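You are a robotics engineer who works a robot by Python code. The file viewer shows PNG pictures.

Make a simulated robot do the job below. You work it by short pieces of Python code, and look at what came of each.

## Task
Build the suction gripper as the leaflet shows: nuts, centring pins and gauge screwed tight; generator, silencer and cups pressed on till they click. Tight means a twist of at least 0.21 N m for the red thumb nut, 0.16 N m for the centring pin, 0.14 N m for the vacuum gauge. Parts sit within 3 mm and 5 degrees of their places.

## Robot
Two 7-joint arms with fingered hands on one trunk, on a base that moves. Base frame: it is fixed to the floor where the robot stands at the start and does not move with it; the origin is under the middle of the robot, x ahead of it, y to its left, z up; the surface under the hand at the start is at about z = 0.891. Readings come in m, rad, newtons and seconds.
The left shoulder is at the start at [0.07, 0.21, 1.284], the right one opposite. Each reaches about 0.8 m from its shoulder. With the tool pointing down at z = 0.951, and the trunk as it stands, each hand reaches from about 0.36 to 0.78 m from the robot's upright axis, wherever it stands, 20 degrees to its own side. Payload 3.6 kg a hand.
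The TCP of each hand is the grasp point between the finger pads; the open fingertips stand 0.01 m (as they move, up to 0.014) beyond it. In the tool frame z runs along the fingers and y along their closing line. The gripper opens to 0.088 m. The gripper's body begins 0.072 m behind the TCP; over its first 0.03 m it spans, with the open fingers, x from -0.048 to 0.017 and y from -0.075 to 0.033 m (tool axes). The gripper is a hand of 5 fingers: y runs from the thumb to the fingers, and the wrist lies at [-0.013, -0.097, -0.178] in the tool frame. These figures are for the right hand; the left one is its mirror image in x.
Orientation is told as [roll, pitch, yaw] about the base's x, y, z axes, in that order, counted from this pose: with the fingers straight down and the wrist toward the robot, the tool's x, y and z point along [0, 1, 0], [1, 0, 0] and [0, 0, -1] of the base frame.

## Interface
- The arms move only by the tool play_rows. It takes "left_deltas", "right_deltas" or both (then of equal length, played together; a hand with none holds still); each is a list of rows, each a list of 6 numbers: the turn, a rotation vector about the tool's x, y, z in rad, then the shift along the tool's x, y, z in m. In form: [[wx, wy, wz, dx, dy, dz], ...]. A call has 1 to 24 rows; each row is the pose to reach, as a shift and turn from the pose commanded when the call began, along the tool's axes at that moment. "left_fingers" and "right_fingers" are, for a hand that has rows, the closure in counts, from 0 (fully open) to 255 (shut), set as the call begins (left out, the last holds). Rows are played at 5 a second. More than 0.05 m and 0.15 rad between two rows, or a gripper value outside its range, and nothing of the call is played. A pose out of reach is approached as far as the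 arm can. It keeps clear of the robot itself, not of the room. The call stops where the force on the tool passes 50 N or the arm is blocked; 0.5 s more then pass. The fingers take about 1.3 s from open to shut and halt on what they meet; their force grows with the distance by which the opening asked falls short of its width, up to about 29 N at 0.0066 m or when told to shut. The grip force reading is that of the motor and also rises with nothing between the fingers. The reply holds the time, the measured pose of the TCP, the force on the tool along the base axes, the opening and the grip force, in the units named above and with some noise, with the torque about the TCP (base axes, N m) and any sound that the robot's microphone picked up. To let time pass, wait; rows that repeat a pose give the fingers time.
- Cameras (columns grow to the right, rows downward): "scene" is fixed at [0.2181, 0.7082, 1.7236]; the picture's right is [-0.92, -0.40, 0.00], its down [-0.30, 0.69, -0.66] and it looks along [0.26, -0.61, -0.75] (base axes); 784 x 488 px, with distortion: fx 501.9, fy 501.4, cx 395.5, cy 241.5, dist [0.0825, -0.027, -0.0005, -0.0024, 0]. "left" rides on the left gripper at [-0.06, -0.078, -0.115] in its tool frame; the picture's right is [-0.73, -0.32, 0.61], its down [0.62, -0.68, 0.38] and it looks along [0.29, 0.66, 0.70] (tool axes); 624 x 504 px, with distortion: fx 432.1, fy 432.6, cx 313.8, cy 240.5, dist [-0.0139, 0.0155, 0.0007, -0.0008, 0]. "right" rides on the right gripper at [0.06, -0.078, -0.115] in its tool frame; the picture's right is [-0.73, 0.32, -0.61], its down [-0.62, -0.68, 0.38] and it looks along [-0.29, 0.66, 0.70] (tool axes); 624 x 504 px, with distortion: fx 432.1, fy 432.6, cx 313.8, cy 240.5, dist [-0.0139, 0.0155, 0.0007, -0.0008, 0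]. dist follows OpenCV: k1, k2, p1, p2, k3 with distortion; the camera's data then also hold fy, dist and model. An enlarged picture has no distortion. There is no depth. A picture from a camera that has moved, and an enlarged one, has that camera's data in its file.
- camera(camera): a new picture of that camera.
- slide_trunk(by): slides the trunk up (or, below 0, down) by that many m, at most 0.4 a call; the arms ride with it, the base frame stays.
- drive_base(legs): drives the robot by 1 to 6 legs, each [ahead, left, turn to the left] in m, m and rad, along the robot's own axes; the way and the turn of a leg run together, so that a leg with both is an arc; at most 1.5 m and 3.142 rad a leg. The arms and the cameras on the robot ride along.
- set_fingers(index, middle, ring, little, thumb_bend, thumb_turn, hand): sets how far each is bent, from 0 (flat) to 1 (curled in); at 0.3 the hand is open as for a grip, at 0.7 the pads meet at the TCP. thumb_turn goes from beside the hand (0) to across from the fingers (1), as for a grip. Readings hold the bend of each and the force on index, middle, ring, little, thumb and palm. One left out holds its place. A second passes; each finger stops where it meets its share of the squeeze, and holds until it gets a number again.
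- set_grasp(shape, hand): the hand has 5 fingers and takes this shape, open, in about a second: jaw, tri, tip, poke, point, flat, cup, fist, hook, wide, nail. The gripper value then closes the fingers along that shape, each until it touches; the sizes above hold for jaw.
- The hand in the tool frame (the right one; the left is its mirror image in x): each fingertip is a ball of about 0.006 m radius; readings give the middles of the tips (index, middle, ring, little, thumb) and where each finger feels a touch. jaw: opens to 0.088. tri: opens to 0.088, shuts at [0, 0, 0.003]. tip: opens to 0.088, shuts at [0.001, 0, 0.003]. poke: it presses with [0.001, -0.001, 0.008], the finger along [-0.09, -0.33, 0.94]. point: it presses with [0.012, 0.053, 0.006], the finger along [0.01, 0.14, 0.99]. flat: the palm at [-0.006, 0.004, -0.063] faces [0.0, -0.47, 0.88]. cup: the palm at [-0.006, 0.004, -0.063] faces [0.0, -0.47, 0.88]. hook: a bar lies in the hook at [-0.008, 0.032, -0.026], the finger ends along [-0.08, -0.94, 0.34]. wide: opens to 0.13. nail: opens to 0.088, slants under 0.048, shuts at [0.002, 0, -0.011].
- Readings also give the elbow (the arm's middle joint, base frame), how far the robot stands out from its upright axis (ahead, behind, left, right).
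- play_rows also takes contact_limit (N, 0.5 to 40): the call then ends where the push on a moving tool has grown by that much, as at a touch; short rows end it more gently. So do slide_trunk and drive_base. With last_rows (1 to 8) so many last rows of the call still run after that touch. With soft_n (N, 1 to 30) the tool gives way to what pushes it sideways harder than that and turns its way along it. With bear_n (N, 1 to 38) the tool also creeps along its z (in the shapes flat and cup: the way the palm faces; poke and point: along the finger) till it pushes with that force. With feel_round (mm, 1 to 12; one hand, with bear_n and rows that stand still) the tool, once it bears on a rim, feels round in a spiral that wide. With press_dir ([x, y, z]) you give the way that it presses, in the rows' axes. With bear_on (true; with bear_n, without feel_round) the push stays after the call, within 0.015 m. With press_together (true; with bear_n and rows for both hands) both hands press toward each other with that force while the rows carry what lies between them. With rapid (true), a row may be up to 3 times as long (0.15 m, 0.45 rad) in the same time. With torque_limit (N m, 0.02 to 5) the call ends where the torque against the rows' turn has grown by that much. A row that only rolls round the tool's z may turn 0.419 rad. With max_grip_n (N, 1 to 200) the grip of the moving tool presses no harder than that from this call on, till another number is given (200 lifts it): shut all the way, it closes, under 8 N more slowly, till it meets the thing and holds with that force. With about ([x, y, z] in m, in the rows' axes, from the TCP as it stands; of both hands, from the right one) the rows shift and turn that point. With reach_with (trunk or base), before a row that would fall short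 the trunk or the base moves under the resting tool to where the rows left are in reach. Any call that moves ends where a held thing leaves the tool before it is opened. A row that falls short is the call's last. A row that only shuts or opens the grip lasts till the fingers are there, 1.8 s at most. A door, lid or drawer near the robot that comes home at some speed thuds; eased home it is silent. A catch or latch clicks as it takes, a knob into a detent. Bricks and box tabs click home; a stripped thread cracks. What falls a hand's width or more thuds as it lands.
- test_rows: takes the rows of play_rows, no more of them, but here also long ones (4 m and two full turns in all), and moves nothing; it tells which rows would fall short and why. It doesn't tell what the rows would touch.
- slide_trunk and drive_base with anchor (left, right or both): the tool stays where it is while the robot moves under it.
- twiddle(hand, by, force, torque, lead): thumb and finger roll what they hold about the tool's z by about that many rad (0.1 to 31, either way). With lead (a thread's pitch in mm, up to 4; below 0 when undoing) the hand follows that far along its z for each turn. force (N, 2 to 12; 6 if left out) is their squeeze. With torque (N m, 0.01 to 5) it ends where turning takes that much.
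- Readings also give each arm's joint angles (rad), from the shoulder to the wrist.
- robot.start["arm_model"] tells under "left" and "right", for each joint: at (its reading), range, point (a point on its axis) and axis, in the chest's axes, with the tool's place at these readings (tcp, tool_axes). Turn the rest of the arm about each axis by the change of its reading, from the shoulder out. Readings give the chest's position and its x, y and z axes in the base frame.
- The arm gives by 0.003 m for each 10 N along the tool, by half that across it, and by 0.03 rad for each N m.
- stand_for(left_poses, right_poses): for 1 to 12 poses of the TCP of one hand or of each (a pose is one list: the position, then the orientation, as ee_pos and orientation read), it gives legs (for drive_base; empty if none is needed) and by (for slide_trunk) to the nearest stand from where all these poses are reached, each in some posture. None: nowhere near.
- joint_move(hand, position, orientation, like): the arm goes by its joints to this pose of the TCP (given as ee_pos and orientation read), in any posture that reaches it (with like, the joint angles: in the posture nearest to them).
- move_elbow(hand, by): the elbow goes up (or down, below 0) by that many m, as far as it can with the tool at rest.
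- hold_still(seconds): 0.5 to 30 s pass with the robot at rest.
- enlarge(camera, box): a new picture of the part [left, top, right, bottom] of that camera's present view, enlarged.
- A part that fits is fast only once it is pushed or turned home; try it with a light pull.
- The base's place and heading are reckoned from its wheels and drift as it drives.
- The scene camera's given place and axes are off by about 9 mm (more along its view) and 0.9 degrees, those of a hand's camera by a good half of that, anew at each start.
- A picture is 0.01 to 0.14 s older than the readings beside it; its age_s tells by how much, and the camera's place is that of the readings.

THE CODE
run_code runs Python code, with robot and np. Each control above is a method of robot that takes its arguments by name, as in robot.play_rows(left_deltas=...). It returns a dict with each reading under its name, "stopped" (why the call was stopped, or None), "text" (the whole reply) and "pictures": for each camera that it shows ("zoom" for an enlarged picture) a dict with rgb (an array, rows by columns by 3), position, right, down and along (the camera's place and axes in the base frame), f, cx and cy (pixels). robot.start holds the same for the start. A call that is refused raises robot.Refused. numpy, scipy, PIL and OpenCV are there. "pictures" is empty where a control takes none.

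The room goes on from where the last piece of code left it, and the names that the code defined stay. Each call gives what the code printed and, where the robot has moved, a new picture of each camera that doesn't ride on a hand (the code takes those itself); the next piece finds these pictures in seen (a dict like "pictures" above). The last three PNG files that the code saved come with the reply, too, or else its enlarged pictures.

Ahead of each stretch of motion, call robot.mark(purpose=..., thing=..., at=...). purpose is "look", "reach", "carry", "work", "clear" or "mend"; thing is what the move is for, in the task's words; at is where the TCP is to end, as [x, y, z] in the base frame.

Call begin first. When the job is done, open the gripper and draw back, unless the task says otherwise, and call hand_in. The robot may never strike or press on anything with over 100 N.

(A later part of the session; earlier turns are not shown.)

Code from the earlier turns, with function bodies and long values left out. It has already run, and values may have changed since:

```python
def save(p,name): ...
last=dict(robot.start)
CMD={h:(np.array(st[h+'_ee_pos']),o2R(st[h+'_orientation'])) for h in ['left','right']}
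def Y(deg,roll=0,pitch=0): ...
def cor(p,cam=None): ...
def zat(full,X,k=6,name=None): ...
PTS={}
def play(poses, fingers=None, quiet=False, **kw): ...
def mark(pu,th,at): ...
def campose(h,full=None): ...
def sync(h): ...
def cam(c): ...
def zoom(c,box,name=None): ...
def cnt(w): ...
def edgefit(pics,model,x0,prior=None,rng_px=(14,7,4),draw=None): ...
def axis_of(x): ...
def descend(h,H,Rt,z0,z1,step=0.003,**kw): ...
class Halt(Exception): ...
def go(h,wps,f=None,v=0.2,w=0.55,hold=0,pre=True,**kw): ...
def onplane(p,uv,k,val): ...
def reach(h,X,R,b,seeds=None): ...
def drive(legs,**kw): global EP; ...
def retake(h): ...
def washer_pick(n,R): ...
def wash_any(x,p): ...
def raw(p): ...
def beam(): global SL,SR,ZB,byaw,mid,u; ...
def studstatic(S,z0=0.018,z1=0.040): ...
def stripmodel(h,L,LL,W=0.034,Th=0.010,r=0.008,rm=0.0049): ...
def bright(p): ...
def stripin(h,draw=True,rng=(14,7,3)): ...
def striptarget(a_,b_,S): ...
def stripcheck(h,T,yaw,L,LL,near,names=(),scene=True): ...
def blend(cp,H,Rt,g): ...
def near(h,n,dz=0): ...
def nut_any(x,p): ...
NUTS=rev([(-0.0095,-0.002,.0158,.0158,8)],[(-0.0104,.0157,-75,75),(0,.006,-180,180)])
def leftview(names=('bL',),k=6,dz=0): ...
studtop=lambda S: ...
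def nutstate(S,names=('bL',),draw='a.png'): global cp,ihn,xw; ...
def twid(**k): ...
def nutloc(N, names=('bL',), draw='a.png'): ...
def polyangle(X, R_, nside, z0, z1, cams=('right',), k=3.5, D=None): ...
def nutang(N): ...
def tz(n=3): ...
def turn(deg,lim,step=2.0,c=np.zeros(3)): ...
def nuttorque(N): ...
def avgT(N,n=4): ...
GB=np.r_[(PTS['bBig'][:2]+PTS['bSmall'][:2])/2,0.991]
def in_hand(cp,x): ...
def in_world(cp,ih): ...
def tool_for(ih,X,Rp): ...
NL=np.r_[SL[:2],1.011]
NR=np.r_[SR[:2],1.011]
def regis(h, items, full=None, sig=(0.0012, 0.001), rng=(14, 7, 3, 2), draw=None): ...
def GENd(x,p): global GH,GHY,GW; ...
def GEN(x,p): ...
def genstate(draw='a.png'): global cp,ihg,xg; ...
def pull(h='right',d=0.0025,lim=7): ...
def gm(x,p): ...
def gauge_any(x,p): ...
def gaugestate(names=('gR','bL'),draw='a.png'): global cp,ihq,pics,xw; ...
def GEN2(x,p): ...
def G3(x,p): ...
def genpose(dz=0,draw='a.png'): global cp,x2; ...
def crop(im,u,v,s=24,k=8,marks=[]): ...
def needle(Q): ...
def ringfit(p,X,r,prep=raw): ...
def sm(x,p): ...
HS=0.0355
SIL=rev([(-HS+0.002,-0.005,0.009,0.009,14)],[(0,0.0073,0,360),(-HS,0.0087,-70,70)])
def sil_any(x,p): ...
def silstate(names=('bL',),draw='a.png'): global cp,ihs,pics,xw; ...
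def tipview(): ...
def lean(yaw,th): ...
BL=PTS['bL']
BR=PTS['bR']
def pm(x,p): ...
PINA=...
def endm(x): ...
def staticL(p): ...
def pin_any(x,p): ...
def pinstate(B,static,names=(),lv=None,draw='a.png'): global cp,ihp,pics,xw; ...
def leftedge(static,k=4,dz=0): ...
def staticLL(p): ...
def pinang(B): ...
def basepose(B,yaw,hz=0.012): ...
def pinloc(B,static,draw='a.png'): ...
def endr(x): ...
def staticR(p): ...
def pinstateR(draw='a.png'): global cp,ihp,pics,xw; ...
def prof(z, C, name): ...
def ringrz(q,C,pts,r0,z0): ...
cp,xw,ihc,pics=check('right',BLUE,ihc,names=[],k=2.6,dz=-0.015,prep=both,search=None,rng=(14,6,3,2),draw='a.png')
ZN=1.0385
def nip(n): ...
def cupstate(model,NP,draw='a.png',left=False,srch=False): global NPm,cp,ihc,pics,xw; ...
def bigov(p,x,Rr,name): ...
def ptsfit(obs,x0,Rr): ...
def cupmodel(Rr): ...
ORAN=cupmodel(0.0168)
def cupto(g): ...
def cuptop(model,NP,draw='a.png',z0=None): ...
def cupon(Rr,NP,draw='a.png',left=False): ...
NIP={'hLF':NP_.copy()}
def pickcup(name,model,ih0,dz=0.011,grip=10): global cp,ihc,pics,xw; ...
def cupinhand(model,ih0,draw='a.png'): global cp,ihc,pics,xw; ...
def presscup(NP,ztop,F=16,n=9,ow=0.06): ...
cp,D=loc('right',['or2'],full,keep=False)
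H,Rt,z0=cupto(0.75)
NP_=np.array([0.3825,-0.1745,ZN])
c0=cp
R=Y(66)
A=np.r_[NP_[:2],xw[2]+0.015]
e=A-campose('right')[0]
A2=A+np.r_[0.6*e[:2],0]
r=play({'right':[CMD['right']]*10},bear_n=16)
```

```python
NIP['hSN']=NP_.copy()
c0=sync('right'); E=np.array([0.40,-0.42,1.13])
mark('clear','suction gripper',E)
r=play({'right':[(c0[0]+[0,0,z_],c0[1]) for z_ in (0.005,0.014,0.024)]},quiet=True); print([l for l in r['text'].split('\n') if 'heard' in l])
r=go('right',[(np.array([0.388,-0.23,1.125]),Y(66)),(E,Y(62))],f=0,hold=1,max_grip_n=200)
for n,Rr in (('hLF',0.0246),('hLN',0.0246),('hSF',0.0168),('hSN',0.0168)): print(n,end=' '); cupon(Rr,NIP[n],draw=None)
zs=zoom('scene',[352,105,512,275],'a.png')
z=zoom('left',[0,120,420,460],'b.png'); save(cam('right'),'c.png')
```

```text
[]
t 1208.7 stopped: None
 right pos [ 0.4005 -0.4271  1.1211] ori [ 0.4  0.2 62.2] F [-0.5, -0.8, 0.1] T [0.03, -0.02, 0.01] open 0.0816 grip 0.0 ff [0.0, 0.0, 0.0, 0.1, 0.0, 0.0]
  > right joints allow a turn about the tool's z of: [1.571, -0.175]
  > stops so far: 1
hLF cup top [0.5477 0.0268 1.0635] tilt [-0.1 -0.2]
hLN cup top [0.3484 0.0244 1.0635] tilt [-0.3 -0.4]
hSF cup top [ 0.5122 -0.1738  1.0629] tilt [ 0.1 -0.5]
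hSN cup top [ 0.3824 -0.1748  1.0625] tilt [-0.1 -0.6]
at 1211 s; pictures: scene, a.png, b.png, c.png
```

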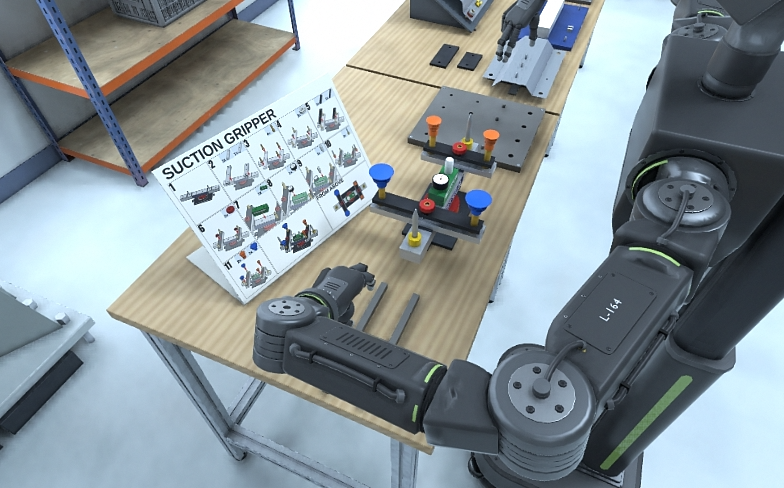

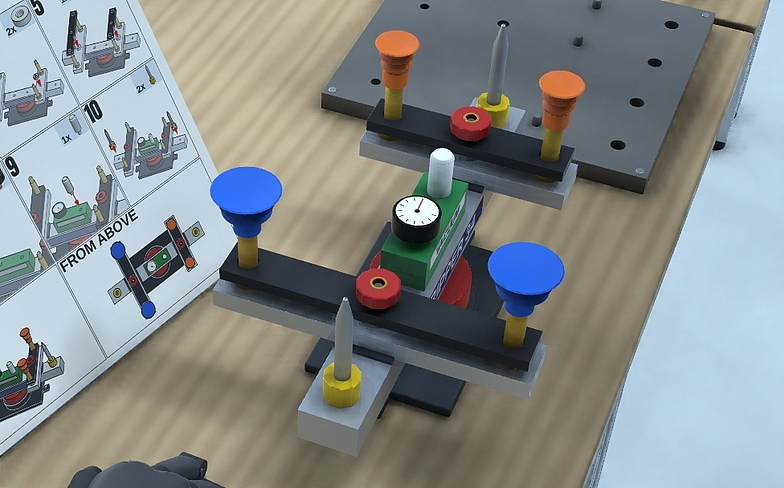

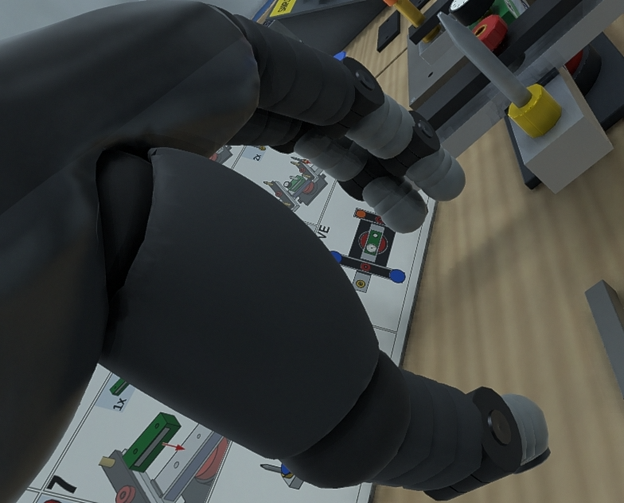

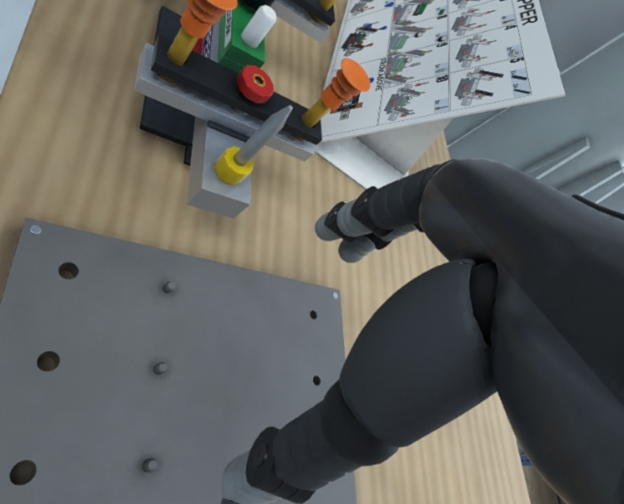

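```python
sf=cam('scene'); zs=zat(sf,GB,6,'a.png')
full=cam('right'); z=zat(full,np.array([0.448,-0.17,0.99]),2.6,'b.png')
z=zat(cam('left'),np.array([0.448,0.0,0.99]),2.4,'c.png')
ps=bright(cor(zat(sf,PTS['gR']+[0,0,0.02],8))); ps['sc']=1.3
x=edgefit([ps],lambda x,p:SIL(x,p),np.r_[PTS['gR'][:2],1.0268,0,0],prior=lambda x:np.r_[((x[:3]-HS*axis_of(x))[:2]-PTS['gR'][:2])/0.0001,x[3:]/0.05],rng_px=(8,4,2)); print('silencer',x[:3],np.degrees(x[3:]).round(1))
for nm,B in (('pin L',BL),('pin R',BR)):
    ps=dict(cor(zat(sf,B+[0,0,0.045],6))); ps['sc']=1.3
    x=edgefit([ps],lambda x,p:PINA(x,p),np.r_[B[:2],0.9615,0,0],prior=lambda x:np.r_[(x[:2]-B[:2])/0.0001,x[3:]/0.01],rng_px=(8,4,2)); print(nm,x[:3],np.degrees(x[3:]).round(1))
for nm,N_ in (('nut L',NL),('nut R',NR)):
    ps=dict(cor(zat(sf,N_,8))); ps['sc']=1.3
    x=edgefit([ps],lambda x,p:NUTS(x,p),np.r_[N_,0,0],prior=lambda x:np.r_[(x[:2]-N_[:2])/0.0001,x[3:]/0.01],rng_px=(8,4,2)); print(nm,x[:3])
print(last['left_opening'],last['right_opening'])
```

```text
silencer [ 0.4484 -0.1054  1.027 ] [-0.5 -0.5]
pin L [0.4488 0.0899 0.9619] [-0.2  0.3]
pin R [ 0.4479 -0.2395  0.9619] [-0.1  0.3]
nut L [0.4486 0.0247 1.0112]
nut R [ 0.4481 -0.1745  1.0113]
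0.0532 0.0816
at 1215 s; pictures: a.png, b.png, c.png
```

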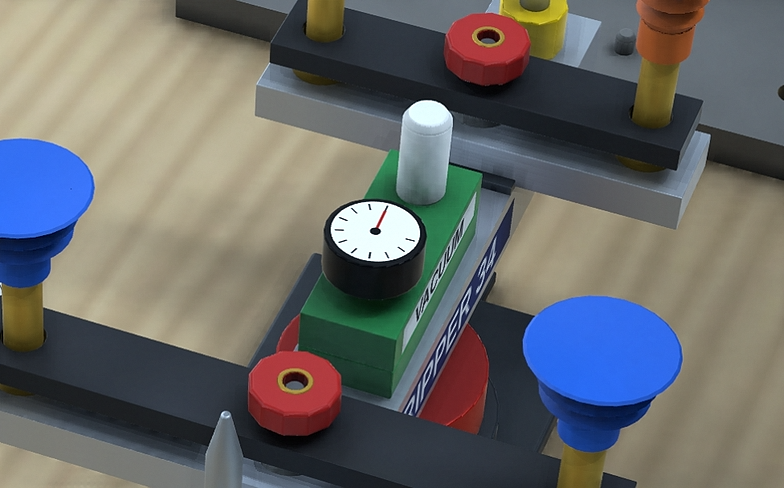

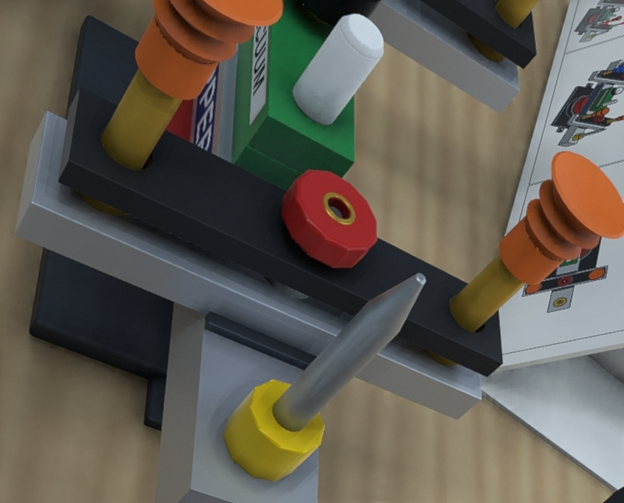

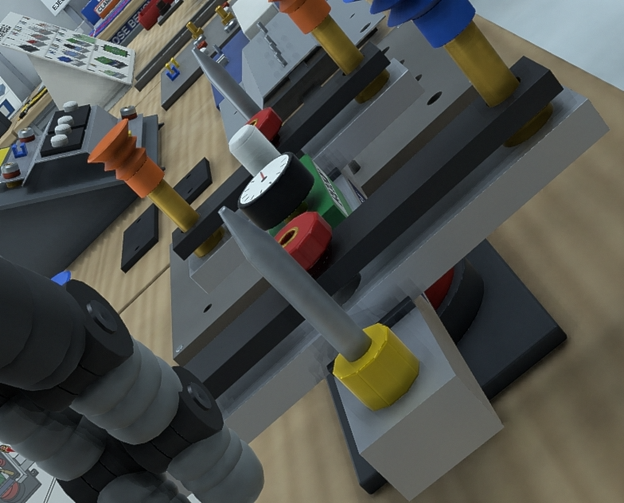

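Request:
hand_in()

```text
Handed in.
```

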